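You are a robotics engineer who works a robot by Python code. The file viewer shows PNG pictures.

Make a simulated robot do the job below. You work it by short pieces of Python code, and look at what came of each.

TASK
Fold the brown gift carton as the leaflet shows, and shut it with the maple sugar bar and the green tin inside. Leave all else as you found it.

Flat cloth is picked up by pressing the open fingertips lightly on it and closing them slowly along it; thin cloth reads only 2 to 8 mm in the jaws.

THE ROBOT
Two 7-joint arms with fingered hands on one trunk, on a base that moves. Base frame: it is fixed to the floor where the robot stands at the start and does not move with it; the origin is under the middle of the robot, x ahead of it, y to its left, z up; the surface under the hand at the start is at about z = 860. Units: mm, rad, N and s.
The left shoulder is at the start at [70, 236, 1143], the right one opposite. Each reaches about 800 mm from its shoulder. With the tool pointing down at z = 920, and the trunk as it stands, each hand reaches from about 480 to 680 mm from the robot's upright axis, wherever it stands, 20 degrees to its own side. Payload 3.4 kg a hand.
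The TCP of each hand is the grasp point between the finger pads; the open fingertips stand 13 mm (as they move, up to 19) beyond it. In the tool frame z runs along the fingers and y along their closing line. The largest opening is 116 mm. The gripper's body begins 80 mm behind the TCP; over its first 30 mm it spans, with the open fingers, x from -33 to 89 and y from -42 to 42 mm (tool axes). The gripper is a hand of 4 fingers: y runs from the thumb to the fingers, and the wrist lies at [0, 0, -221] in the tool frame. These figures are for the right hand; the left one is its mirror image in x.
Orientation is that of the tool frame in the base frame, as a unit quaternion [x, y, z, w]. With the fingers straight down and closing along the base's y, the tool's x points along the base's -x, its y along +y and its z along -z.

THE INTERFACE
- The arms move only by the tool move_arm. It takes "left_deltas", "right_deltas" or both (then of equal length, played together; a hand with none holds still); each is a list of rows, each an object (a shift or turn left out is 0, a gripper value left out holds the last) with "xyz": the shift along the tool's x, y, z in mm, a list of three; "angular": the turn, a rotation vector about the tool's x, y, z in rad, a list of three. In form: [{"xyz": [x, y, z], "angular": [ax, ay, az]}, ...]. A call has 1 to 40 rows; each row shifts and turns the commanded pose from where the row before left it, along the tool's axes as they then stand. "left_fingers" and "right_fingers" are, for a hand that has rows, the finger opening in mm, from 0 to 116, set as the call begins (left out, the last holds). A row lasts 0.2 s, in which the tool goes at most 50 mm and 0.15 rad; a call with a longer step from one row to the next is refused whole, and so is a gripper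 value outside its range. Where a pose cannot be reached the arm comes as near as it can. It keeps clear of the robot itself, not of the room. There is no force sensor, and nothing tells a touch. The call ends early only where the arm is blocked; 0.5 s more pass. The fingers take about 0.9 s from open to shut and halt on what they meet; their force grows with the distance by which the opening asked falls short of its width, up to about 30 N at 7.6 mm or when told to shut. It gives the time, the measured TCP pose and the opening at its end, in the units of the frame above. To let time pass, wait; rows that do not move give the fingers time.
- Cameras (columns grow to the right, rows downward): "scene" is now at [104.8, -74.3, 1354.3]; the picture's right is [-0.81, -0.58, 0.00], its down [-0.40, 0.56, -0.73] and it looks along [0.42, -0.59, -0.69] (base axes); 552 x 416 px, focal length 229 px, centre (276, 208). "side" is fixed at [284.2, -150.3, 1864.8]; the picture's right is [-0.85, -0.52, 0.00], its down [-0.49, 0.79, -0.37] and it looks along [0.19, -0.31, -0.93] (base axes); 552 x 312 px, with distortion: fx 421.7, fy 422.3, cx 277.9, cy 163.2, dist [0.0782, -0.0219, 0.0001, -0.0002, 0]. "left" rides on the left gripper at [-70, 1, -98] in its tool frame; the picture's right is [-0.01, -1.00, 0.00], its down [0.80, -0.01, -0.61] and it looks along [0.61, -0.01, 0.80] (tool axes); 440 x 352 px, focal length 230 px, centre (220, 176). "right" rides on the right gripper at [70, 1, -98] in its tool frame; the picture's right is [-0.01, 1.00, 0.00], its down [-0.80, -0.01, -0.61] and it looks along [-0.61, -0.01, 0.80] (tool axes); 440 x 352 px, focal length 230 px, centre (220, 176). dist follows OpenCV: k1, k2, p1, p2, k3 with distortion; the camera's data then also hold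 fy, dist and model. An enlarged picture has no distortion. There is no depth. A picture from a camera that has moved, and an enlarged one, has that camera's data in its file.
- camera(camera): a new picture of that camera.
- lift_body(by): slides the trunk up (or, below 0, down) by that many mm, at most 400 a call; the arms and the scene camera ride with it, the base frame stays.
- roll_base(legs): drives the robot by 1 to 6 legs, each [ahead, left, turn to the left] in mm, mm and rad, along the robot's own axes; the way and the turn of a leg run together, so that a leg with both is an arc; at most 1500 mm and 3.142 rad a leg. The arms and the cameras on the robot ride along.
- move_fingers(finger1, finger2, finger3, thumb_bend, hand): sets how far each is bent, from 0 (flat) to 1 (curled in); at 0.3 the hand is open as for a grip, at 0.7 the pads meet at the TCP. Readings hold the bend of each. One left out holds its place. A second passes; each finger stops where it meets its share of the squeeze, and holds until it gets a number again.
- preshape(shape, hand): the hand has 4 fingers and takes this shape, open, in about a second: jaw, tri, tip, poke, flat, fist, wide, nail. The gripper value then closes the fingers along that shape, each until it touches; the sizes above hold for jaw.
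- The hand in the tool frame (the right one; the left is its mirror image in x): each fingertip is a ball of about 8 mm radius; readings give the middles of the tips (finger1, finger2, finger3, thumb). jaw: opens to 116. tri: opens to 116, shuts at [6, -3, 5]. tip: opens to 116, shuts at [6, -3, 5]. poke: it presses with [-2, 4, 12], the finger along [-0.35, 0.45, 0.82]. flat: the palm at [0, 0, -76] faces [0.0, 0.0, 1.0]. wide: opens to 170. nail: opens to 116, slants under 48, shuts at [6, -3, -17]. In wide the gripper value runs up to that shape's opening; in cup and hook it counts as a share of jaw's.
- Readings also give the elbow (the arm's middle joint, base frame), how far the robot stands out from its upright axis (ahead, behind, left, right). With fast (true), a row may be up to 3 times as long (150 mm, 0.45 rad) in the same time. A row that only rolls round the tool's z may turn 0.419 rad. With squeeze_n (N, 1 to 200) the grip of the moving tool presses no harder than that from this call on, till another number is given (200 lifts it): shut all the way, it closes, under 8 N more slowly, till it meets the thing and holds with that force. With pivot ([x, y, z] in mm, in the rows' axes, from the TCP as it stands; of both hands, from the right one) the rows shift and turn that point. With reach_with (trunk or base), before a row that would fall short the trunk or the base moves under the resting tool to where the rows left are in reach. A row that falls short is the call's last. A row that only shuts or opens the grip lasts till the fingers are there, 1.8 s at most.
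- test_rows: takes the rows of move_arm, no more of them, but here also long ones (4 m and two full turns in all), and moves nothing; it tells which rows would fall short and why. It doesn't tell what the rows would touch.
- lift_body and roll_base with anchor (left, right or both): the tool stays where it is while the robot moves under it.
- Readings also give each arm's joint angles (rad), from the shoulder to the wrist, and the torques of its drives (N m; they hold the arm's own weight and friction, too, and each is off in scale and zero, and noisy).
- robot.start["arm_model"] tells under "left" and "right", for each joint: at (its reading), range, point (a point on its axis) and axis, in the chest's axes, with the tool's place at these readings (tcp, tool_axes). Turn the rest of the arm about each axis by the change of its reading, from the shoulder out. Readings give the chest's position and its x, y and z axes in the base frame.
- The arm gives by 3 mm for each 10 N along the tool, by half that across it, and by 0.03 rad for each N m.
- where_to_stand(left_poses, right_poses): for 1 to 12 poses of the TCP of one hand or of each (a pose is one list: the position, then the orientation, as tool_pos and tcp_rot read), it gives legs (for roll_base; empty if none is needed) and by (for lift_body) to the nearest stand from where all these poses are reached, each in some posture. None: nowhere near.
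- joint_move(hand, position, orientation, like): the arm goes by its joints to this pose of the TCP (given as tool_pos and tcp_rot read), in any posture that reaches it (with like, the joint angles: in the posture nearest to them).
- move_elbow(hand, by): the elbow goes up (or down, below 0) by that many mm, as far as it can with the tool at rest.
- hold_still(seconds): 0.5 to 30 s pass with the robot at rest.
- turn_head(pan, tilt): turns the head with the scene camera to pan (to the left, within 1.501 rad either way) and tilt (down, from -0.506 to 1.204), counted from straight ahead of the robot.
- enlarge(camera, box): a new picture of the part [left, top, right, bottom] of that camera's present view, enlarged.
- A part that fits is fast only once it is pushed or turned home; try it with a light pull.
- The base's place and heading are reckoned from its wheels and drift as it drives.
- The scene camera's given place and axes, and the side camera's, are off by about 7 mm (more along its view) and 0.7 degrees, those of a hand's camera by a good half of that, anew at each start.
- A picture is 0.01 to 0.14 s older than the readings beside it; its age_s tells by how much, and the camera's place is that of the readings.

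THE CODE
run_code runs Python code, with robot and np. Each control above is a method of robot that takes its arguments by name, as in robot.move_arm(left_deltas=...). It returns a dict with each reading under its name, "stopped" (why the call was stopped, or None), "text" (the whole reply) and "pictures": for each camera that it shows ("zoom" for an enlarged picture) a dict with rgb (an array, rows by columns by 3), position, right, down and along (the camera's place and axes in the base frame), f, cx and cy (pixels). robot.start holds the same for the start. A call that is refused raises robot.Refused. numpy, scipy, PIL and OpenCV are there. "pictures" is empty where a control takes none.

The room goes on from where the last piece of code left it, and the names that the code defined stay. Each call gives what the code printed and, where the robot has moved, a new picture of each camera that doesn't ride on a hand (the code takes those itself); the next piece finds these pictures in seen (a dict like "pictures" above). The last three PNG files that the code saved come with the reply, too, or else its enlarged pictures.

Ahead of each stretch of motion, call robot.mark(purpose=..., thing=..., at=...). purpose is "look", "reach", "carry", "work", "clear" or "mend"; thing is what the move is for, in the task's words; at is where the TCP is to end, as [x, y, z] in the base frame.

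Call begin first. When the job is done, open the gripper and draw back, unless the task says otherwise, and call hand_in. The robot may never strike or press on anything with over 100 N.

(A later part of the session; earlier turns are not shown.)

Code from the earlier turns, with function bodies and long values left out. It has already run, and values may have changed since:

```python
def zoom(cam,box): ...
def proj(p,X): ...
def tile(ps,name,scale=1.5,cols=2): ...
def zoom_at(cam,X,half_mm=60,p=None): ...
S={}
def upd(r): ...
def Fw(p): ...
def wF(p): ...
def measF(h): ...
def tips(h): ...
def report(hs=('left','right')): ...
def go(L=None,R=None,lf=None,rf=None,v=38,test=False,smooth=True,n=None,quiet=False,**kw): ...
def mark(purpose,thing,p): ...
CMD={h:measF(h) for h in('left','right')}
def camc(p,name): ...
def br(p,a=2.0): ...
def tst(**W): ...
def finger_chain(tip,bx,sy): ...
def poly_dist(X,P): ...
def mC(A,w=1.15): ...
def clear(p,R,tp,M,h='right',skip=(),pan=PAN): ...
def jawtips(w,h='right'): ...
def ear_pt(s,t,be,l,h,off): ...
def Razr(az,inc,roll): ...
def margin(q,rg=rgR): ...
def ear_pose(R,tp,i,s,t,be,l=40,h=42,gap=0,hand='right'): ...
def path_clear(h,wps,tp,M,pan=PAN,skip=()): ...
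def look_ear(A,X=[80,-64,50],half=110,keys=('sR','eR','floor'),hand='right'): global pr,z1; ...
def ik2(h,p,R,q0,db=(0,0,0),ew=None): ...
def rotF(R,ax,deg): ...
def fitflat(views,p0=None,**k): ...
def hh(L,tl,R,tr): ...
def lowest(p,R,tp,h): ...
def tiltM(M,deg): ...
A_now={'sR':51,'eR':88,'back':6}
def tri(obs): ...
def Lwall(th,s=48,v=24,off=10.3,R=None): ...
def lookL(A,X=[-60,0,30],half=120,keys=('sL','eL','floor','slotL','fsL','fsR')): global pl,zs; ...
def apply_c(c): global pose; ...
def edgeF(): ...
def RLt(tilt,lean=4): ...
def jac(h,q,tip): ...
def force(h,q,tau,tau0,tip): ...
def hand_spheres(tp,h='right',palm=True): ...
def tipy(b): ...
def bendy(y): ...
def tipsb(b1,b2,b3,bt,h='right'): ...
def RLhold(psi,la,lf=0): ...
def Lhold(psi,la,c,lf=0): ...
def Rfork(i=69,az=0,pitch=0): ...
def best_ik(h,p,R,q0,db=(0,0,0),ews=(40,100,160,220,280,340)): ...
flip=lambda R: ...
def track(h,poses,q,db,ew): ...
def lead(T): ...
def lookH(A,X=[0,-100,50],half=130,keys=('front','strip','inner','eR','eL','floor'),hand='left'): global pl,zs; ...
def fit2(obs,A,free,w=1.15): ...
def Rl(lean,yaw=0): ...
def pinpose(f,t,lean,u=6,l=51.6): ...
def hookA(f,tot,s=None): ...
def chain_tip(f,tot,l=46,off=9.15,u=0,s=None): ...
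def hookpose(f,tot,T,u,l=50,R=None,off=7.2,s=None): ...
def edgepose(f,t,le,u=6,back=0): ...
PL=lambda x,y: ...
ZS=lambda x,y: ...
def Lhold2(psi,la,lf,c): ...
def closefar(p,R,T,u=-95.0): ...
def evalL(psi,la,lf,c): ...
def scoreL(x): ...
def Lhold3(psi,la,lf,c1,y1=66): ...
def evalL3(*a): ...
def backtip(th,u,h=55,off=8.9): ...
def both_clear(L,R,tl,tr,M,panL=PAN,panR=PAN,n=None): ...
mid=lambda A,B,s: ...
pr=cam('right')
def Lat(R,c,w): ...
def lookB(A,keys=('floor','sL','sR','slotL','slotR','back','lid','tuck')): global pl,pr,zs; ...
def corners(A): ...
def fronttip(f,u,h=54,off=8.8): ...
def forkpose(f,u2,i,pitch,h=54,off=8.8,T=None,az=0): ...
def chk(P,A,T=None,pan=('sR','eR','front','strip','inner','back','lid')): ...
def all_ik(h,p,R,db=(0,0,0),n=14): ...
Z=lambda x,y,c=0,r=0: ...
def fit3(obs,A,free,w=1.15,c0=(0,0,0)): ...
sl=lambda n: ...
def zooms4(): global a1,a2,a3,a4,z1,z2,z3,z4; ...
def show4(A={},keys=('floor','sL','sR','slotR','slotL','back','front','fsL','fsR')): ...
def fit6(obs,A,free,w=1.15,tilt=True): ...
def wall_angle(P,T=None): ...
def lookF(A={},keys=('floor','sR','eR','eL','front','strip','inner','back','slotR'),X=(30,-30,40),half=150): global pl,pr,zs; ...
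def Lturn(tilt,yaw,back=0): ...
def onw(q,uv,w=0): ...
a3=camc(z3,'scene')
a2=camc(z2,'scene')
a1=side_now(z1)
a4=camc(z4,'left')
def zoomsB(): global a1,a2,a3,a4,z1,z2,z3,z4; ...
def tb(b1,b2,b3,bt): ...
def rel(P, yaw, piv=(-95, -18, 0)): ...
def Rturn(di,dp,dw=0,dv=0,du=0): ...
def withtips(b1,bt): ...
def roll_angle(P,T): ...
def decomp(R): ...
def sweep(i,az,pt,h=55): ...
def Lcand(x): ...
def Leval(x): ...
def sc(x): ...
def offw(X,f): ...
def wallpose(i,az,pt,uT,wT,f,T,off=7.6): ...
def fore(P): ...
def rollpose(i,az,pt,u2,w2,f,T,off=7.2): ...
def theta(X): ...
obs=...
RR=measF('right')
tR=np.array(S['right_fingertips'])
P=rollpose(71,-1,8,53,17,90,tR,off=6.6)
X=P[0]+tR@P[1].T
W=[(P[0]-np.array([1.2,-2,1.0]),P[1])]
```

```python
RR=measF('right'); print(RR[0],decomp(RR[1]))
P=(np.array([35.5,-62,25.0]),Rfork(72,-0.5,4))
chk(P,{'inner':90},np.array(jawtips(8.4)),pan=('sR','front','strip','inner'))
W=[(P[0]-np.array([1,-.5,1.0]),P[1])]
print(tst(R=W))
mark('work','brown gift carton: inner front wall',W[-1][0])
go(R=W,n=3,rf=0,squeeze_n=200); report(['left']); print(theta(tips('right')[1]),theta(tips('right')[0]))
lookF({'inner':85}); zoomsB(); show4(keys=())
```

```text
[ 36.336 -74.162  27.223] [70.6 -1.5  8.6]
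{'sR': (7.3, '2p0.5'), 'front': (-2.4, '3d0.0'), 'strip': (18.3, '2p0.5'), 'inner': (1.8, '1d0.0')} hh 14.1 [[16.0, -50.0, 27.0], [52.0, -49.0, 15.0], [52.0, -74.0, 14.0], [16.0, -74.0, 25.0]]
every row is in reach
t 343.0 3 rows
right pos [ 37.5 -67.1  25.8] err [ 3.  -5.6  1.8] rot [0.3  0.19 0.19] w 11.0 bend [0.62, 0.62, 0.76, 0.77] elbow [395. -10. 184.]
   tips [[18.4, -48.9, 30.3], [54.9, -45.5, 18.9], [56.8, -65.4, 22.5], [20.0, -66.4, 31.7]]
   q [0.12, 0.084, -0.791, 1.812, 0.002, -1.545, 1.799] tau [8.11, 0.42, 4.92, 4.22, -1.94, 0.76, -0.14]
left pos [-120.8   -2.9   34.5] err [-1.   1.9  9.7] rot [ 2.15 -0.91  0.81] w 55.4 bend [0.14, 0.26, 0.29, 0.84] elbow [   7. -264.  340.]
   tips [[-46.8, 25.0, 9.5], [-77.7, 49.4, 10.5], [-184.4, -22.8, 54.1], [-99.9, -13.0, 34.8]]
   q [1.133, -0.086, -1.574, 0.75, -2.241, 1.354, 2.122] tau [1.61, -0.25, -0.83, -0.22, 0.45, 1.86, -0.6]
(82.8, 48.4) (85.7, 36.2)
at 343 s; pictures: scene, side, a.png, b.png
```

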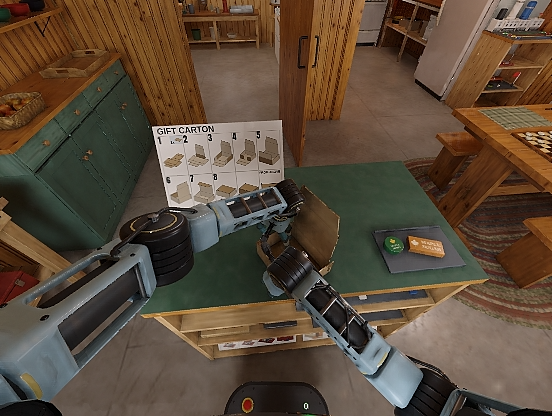

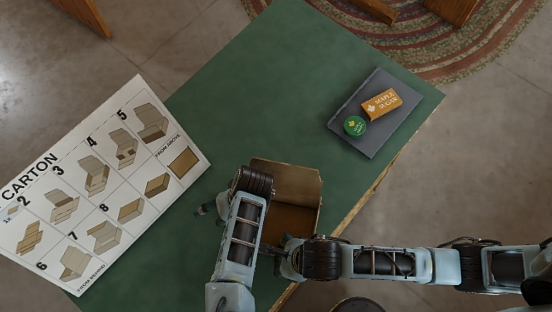

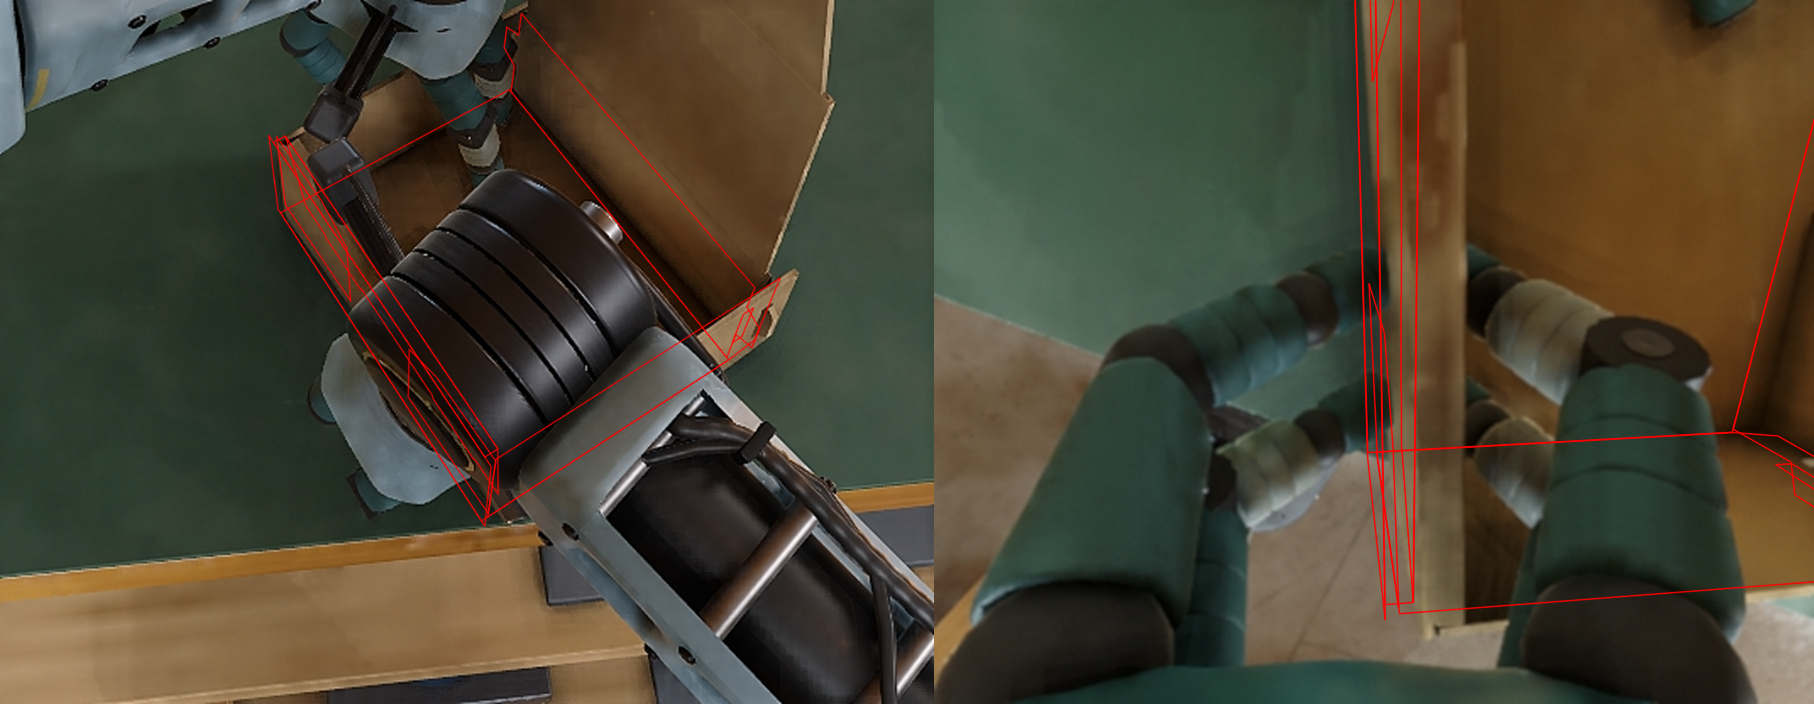

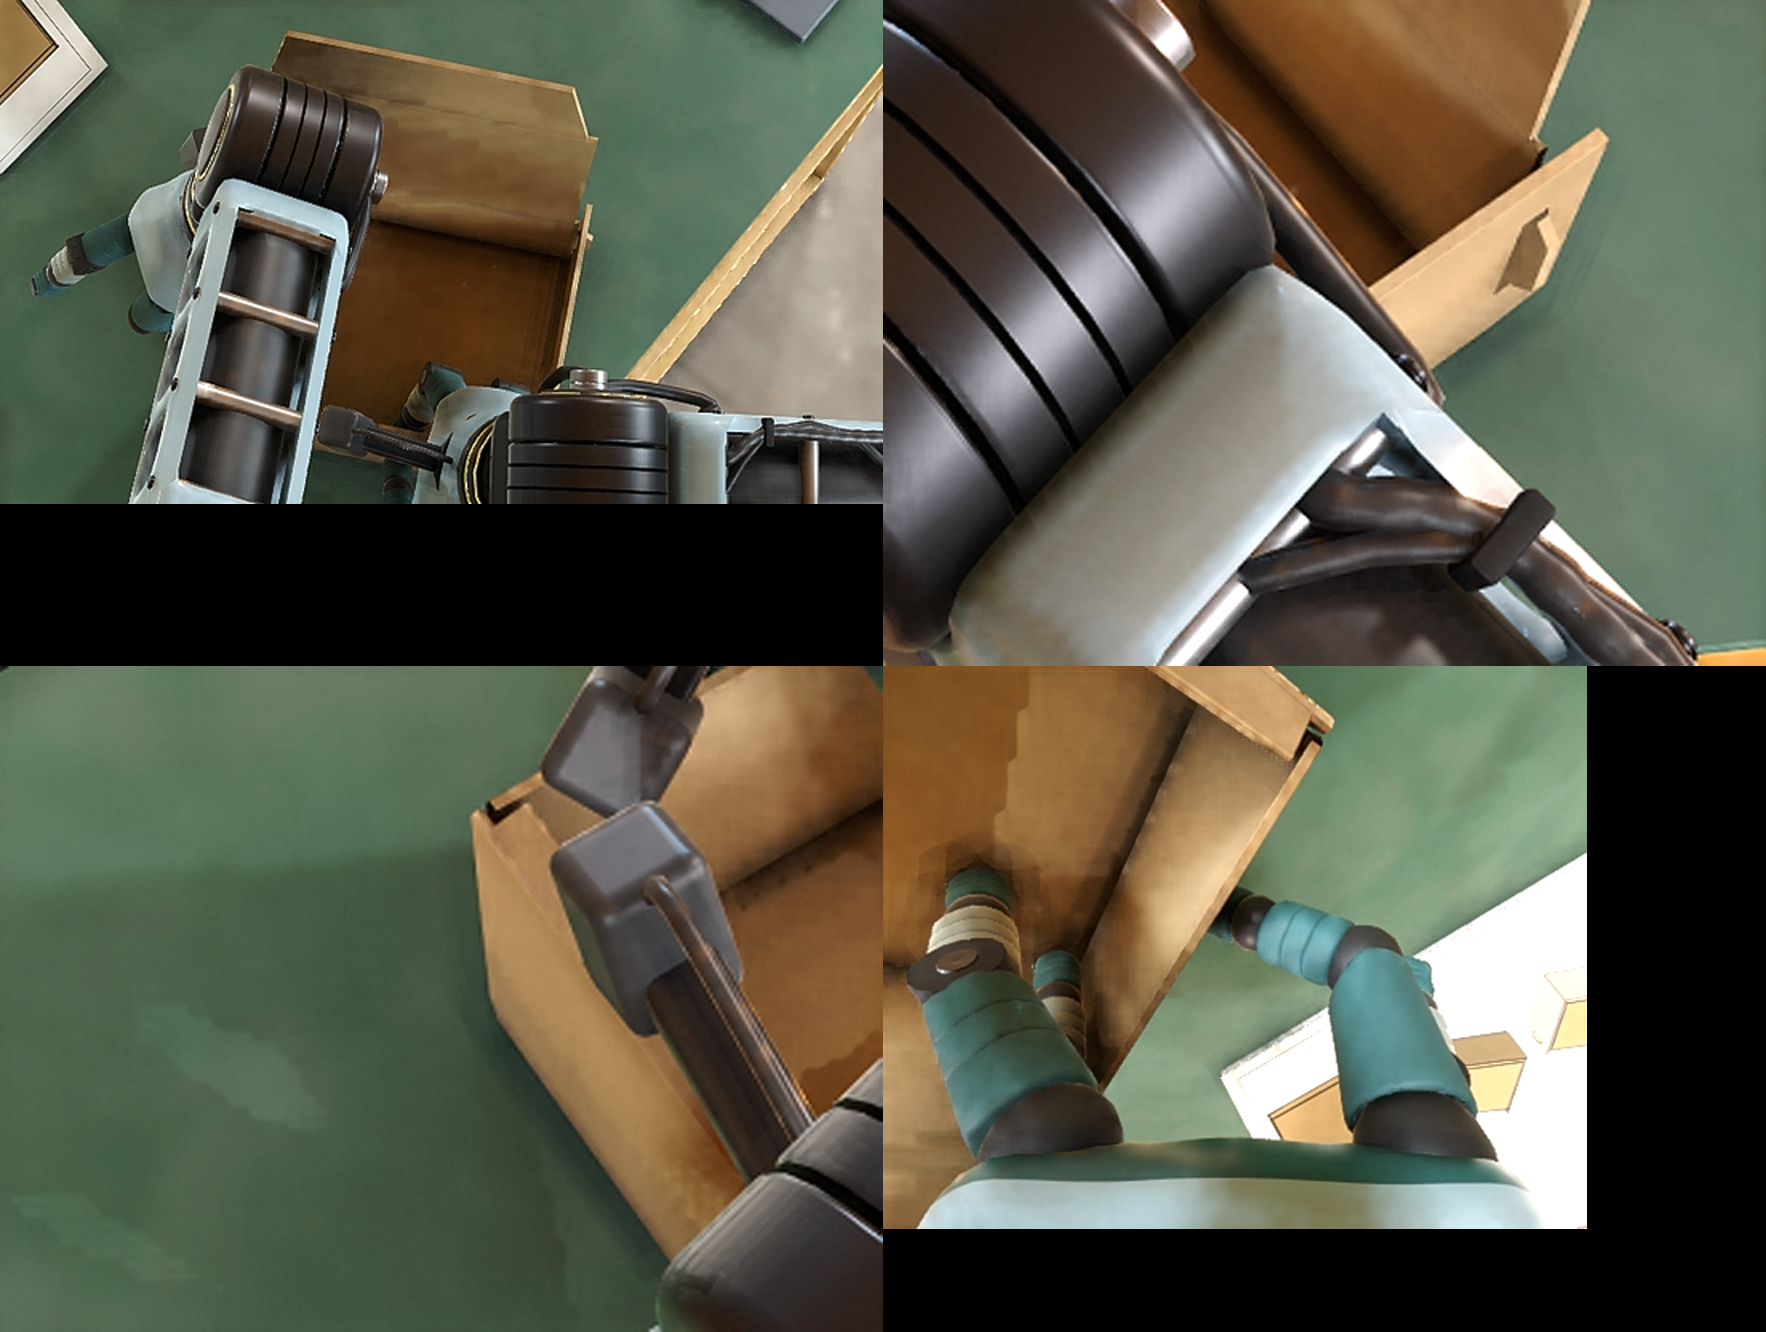

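```python
print(S['right_fingertips'],S['right_width'])
zr=zoom('right',[200,250,320,346]); zl=zoom('left',[220,0,320,80]); z3b=zoom_at('scene',Fw([-84,-58,60]),25); zs2=zoom_at('scene',Fw([86,-58,30]),40)
tile([br(zr,1.8),br(zl,1.3),br(z3b,1.4),br(zs2,1.4)],'b.png',1.6)
```

```text
[[19.2, 18.4, 3.0], [-19.1, 21.1, 2.7], [-19.4, 1.6, -2.8], [18.5, 1.0, 0.0]] 11.0
at 343 s; pictures: b.png
```

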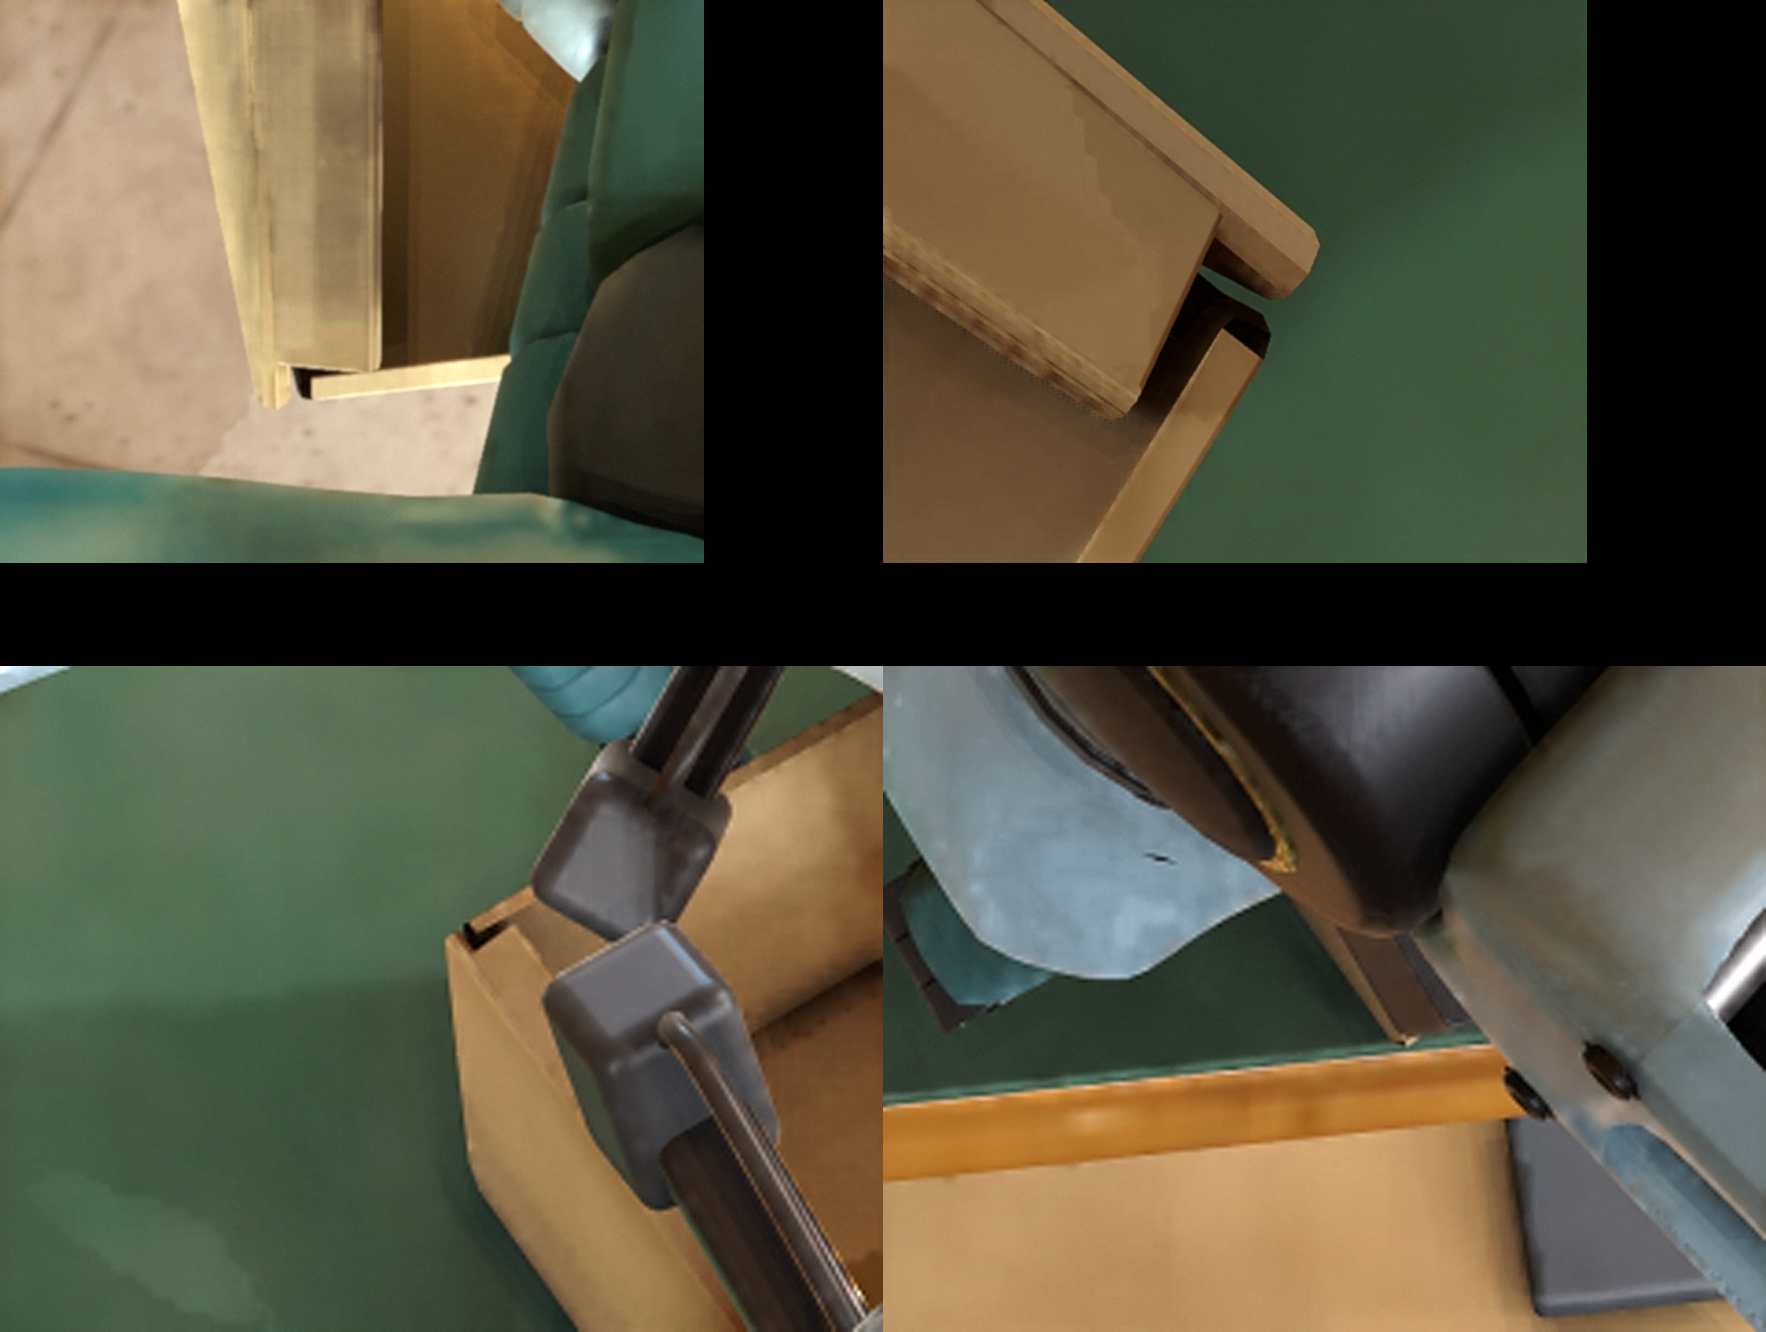

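```python
cl=camc(zl,'left'); cs=camc(z3b,'scene')
U=lambda x,y,c,r:np.array([(x-883*c)/1.6,(y-666*r)/1.6])
for n,a,b in[('front end',(1295,262),(452,940)),('crease1',(1220,215),(473,953)),('crease2',(1139,390),(517,926)),('side',(1243,345),(473,925))]:
    X=tri([(cl,U(*a,1,0)),(cs,U(*b,0,1))]); print(n,X.round(1),(proj(cl,Fw(X))-U(*a,1,0)).round(0),(proj(cs,Fw(X))-U(*b,0,1)).round(0))
print(wF(cl['position']),wF(cs['position']),wF(camc(zr,'right')['position']))
for w in(64.5,66.9,69):
    print(w,[onw(cl,U(*a,1,0),w).round(1).tolist() for a in[(1295,262),(1220,215),(1139,390),(1243,345)]])
cr=camc(zr,'right')
for w in(66.9,69,71):
    print(w,[onw(cr,U(*a,0,0),w).round(1).tolist() for a in[(275,405),(279,363),(376,370),(313,385),(505,365),(252,100),(378,100)]])
```

```text
front end [-84.  -64.6  65.4] [-10.  -9.] [-2. -4.]
crease1 [-79.4 -63.8  67.1] [-9. -6.] [-2. -3.]
crease2 [-77.9 -57.7  71.1] [-13.  -9.] [-2. -4.]
side [-83.7 -61.3  66.3] [-7. -6.] [-1. -3.]
[-46.436 -55.381 127.574] [ 264.224 -214.945  651.171] [  1.375 -72.933 140.978]
64.5 [[-85.4, -64.8, 64.5], [-81.6, -64.2, 64.5], [-82.7, -58.0, 64.5], [-85.5, -61.5, 64.5]]
66.9 [[-83.9, -64.4, 66.9], [-80.2, -63.9, 66.9], [-81.3, -57.9, 66.9], [-84.1, -61.3, 66.9]]
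69 [[-82.6, -64.1, 69.0], [-79.1, -63.6, 69.0], [-80.1, -57.8, 69.0], [-82.8, -61.1, 69.0]]
66.9 [[93.6, -57.6, 66.9], [89.5, -57.4, 66.9], [90.9, -50.1, 66.9], [91.9, -54.8, 66.9], [91.4, -40.2, 66.9], [65.5, -59.7, 66.9], [66.2, -51.0, 66.9]]
69 [[91.0, -58.0, 69.0], [87.0, -57.8, 69.0], [88.4, -50.7, 69.0], [89.3, -55.3, 69.0], [88.9, -41.1, 69.0], [63.7, -60.1, 69.0], [64.4, -51.6, 69.0]]
71 [[88.5, -58.5, 71.0], [84.6, -58.2, 71.0], [86.0, -51.3, 71.0], [86.9, -55.8, 71.0], [86.5, -42.0, 71.0], [62.0, -60.4, 71.0], [62.7, -52.2, 71.0]]
at 343 s; pictures: none, as the robot has not moved
```

```python
p,R=CMD['right']; W=[(p+[1.5,-8.5,0],rotF(R,[0,0,1],1.5))]
mark('work','brown gift carton: inner front wall',W[-1][0])
go(R=W,n=4); report(['left'])
print(S['right_fingertips'],S['right_width'])
zr=zoom('right',[200,250,320,346]); zl=zoom('left',[220,0,320,80]); z3b=zoom_at('scene',Fw([-84,-58,60]),25); zs2=zoom_at('scene',Fw([86,60,40]),40)
tile([br(zr,1.8),br(zl,1.3),br(z3b,1.4),br(zs2,1.4)],'b.png',1.6)
```

```text
t 343.9 4 rows
right pos [ 37.  -68.9  27.4] err [1.  1.1 3.4] rot [ 0.61  0.03 -0.66] w 10.9 bend [0.62, 0.61, 0.77, 0.78] elbow [399. -12. 185.]
   tips [[17.0, -49.2, 31.0], [54.2, -47.1, 20.7], [55.2, -65.1, 25.0], [18.4, -66.8, 33.7]]
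   q [0.122, 0.08, -0.799, 1.81, -0.003, -1.548, 1.794] tau [3.92, -4.42, -1.41, 4.62, 0.67, 0.63, -0.21]
left pos [-120.5   -2.3   34.8] err [-0.7  2.5 10. ] rot [ 2.03 -1.2   0.37] w 54.9 bend [0.15, 0.27, 0.29, 0.84] elbow [   8. -262.  338.]
   tips [[-46.6, 23.3, 10.2], [-76.9, 49.6, 10.9], [-184.3, -21.6, 54.1], [-99.7, -12.5, 35.3]]
   q [1.133, -0.08, -1.574, 0.761, -2.239, 1.356, 2.119] tau [2.5, -0.08, -0.03, -0.96, 0.44, 0.77, -0.36]
[[19.5, 20.1, 4.3], [-19.1, 21.1, 2.7], [-18.2, 3.5, -3.1], [19.5, 2.7, 0.0]] 10.9
at 344 s; pictures: scene, side, b.png
```

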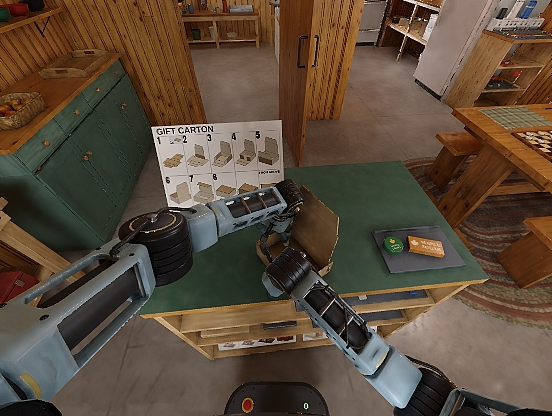

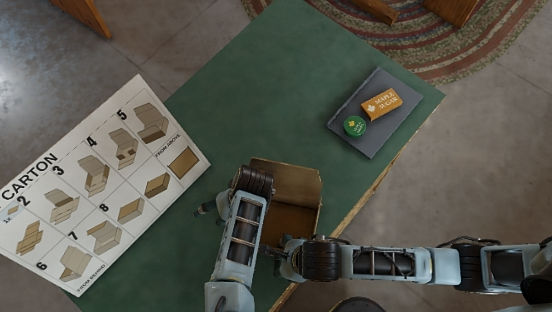

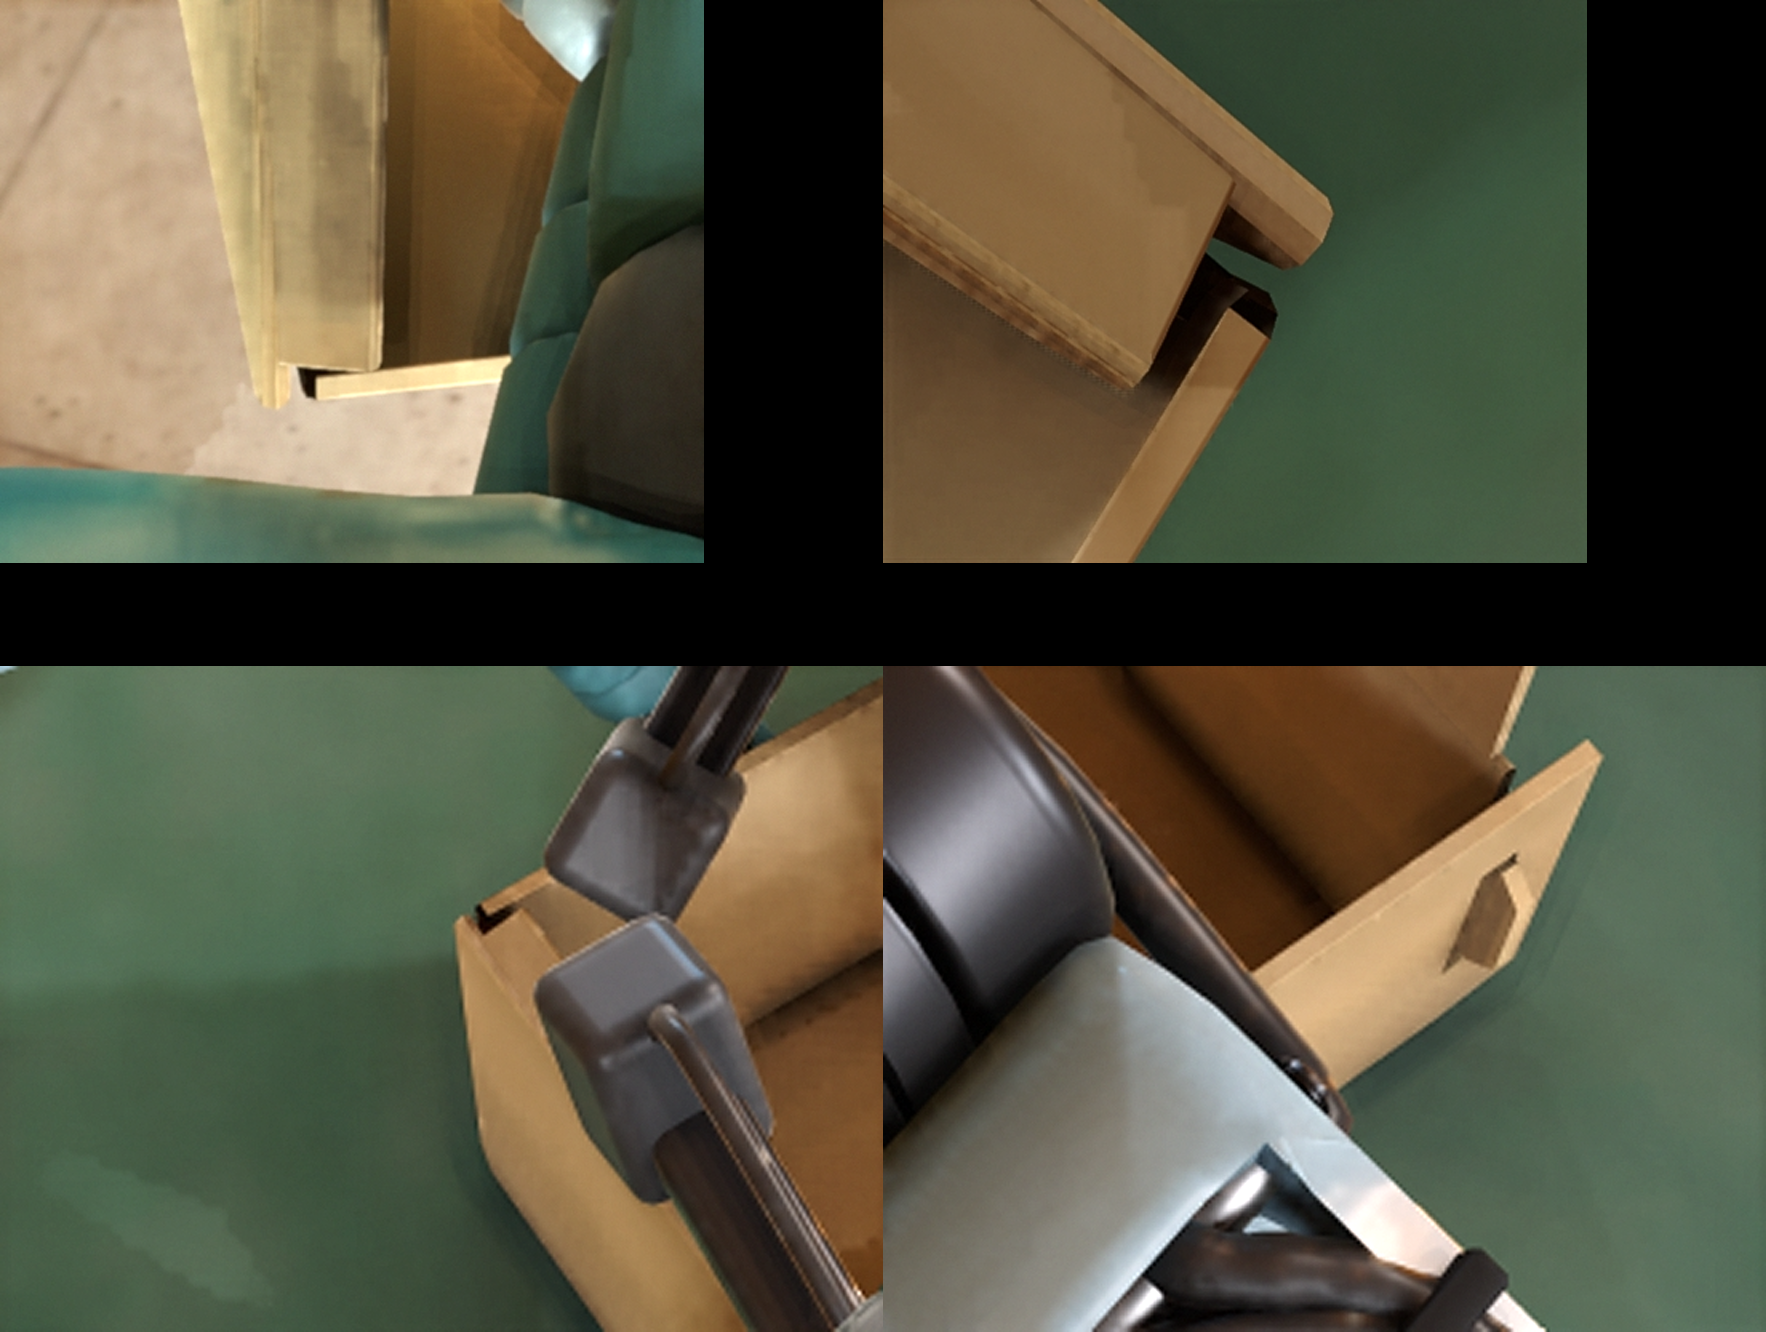

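```python
p,R=CMD['right']; W=[(p+[0,2.0,0],R)]
go(R=W,n=3,rf=0,squeeze_n=6); report(['left'])
print(S['right_fingertips'],S['right_width'])
def roll4():
    global zr,zl,z3b,zs2
    zr=zoom('right',[200,250,320,346]); zl=zoom('left',[220,0,320,80]); z3b=zoom_at('scene',Fw([-84,-58,60]),25); zs2=zoom_at('scene',Fw([86,60,40]),40)
    tile([br(zr,1.8),br(zl,1.3),br(z3b,1.4),br(zs2,1.4)],'b.png',1.6)
roll4()
```

```text
t 345.1 3 rows
right pos [ 38.2 -69.9  25. ] err [ 2.2 -1.9  1. ] rot [ 0.45  0.18 -0.38] w 10.4 bend [0.6, 0.59, 0.76, 0.76] elbow [396. -12. 184.]
   tips [[18.5, -47.3, 27.5], [54.8, -43.7, 17.6], [57.1, -66.4, 21.3], [21.0, -68.9, 31.3]]
   q [0.12, 0.084, -0.798, 1.813, 0.0, -1.545, 1.789] tau [5.01, -2.75, 0.11, 3.82, 0.23, 0.5, -0.21]
left pos [-120.6   -2.4   34.7] err [-0.9  2.4  9.9] rot [ 2.12 -1.27  0.36] w 54.9 bend [0.15, 0.27, 0.29, 0.84] elbow [   8. -262.  338.]
   tips [[-46.7, 23.1, 10.2], [-77.0, 49.5, 10.9], [-184.5, -21.8, 53.9], [-99.8, -12.7, 35.2]]
   q [1.133, -0.08, -1.574, 0.759, -2.239, 1.356, 2.119] tau [2.52, 0.08, -0.29, -0.19, 0.41, 1.15, -0.44]
[[18.8, 23.0, 5.4], [-18.9, 25.4, 3.7], [-19.2, 3.0, -2.1], [18.3, 1.7, -0.5]] 10.4
at 345 s; pictures: scene, side, b.png
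```

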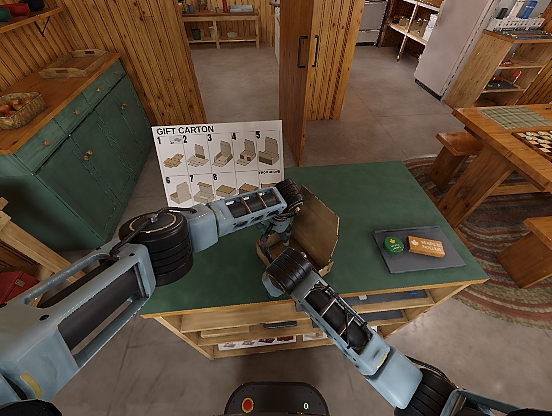

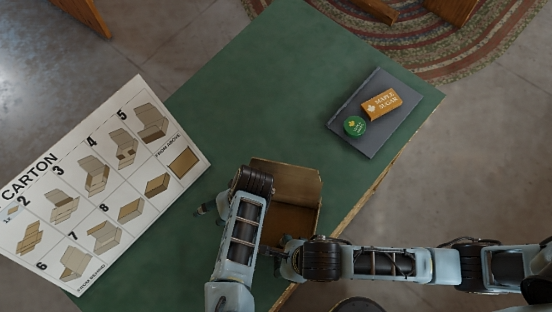

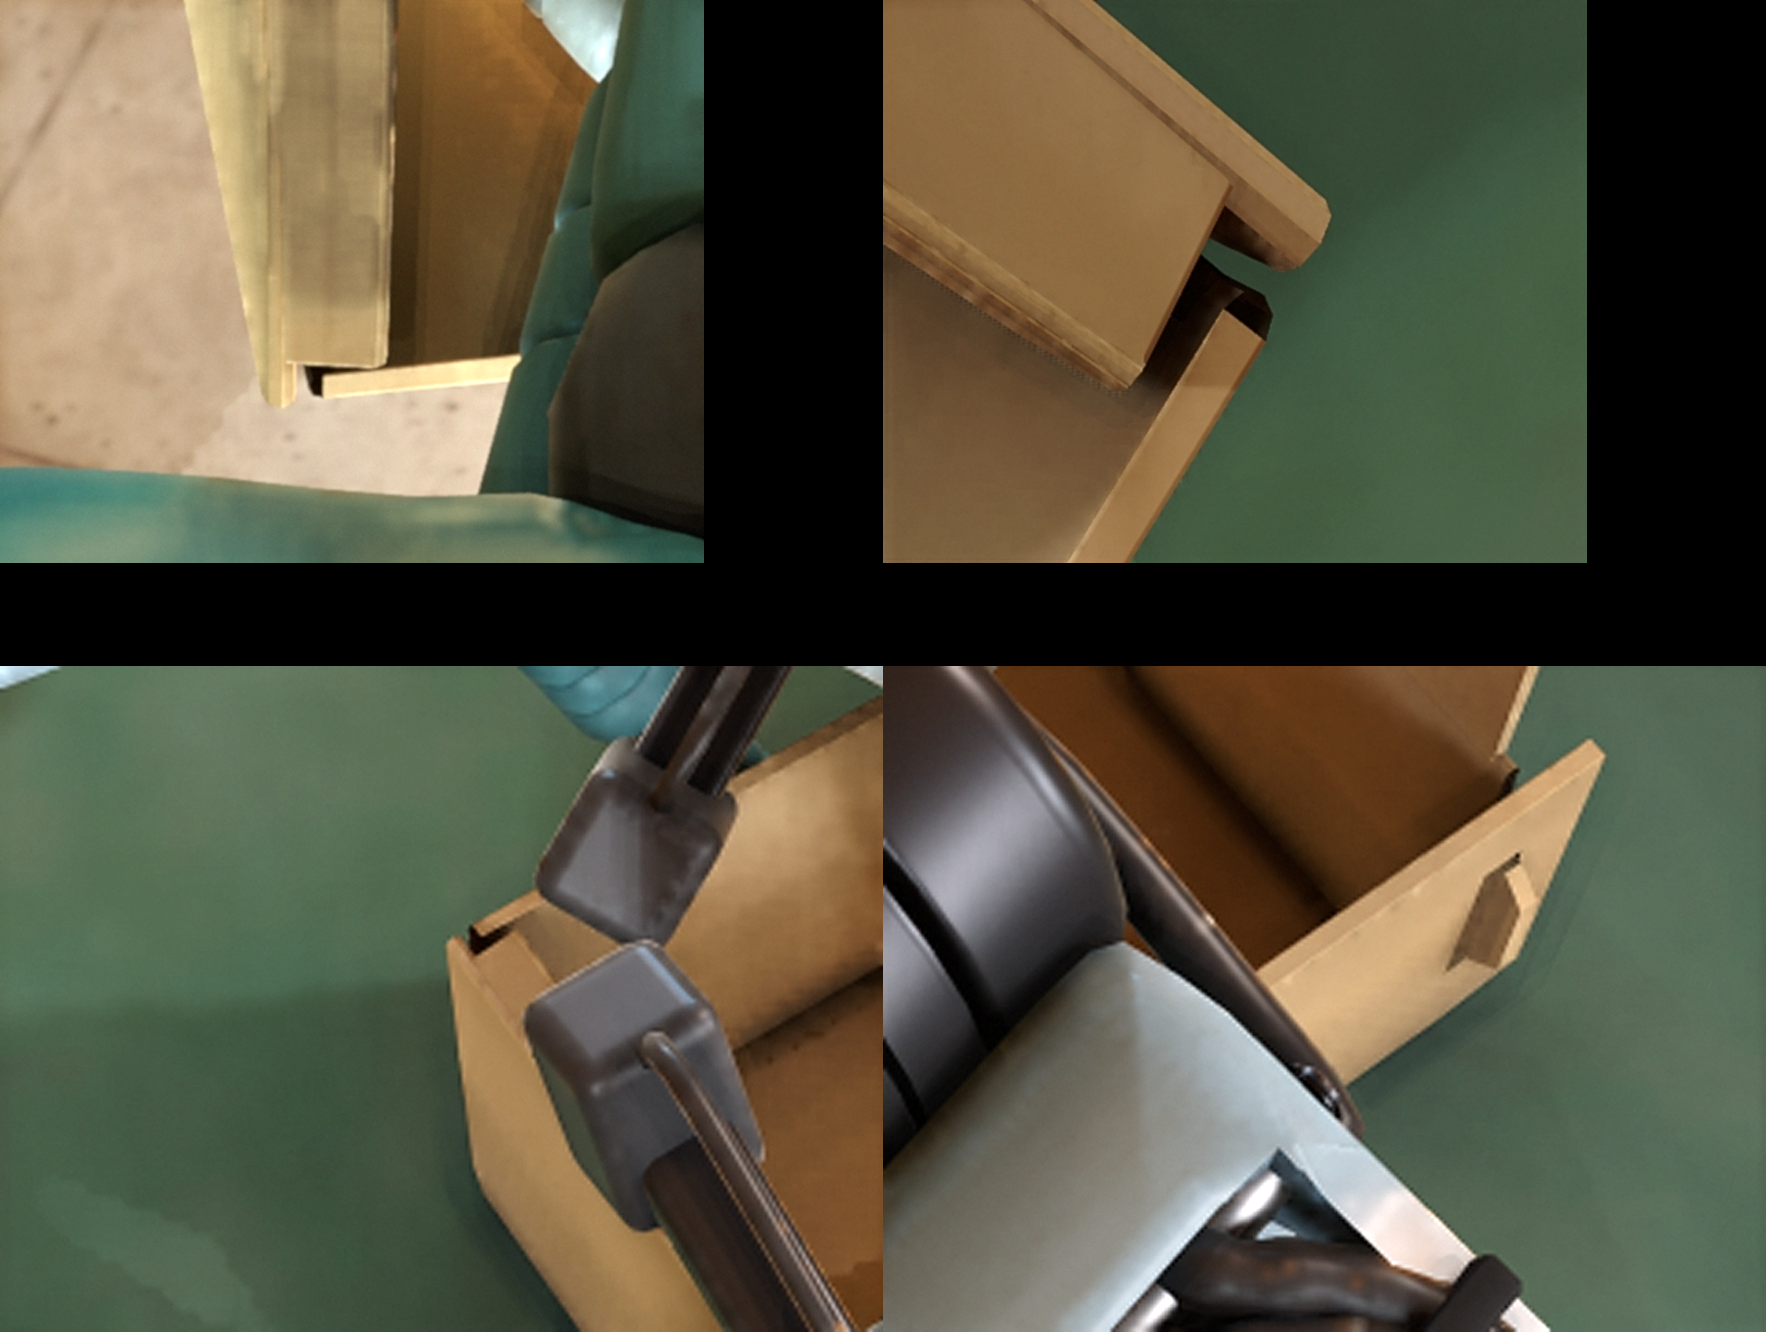

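```python
p,R=CMD['right']; W=[(p+[1.0,7,5],R)]
mark('clear','brown gift carton: front wall',W[-1][0])
go(R=W,n=4,rf=46,squeeze_n=200); report(['left'])
print(S['right_fingertips'],S['right_width'])
roll4(); lookF({'inner':90})
```

```text
t 347.2 4 rows
right pos [ 37.1 -61.9  28. ] err [ 0.1 -0.9 -1. ] rot [ 0.34 -0.04 -0.14] w 45.6 bend [0.54, 0.54, 0.54, 0.54] elbow [396.  -2. 183.]
   tips [[17.4, -31.0, 31.3], [53.5, -30.0, 19.7], [54.5, -91.5, 15.0], [17.5, -93.0, 26.4]]
   q [0.138, 0.105, -0.794, 1.824, 0.031, -1.552, 1.787] tau [6.11, -3.19, 0.68, 5.02, -0.16, 0.35, -0.07]
left pos [-121.    -2.4   34.6] err [-1.2  2.4  9.8] rot [ 2.12 -1.27  0.36] w 54.9 bend [0.15, 0.27, 0.29, 0.84] elbow [   7. -265.  339.]
   tips [[-47.0, 23.1, 10.1], [-77.3, 49.5, 10.8], [-184.8, -21.8, 53.8], [-100.2, -12.7, 35.1]]
   q [1.133, -0.079, -1.574, 0.763, -2.239, 1.358, 2.119] tau [2.52, -0.12, -0.36, -1.05, 0.31, 0.97, -0.38]
[[18.6, 31.3, 5.1], [-19.3, 30.9, 5.0], [-19.4, -30.8, 5.0], [19.3, -30.9, 5.5]] 45.6
at 347 s; pictures: scene, side, b.png, a.png
```

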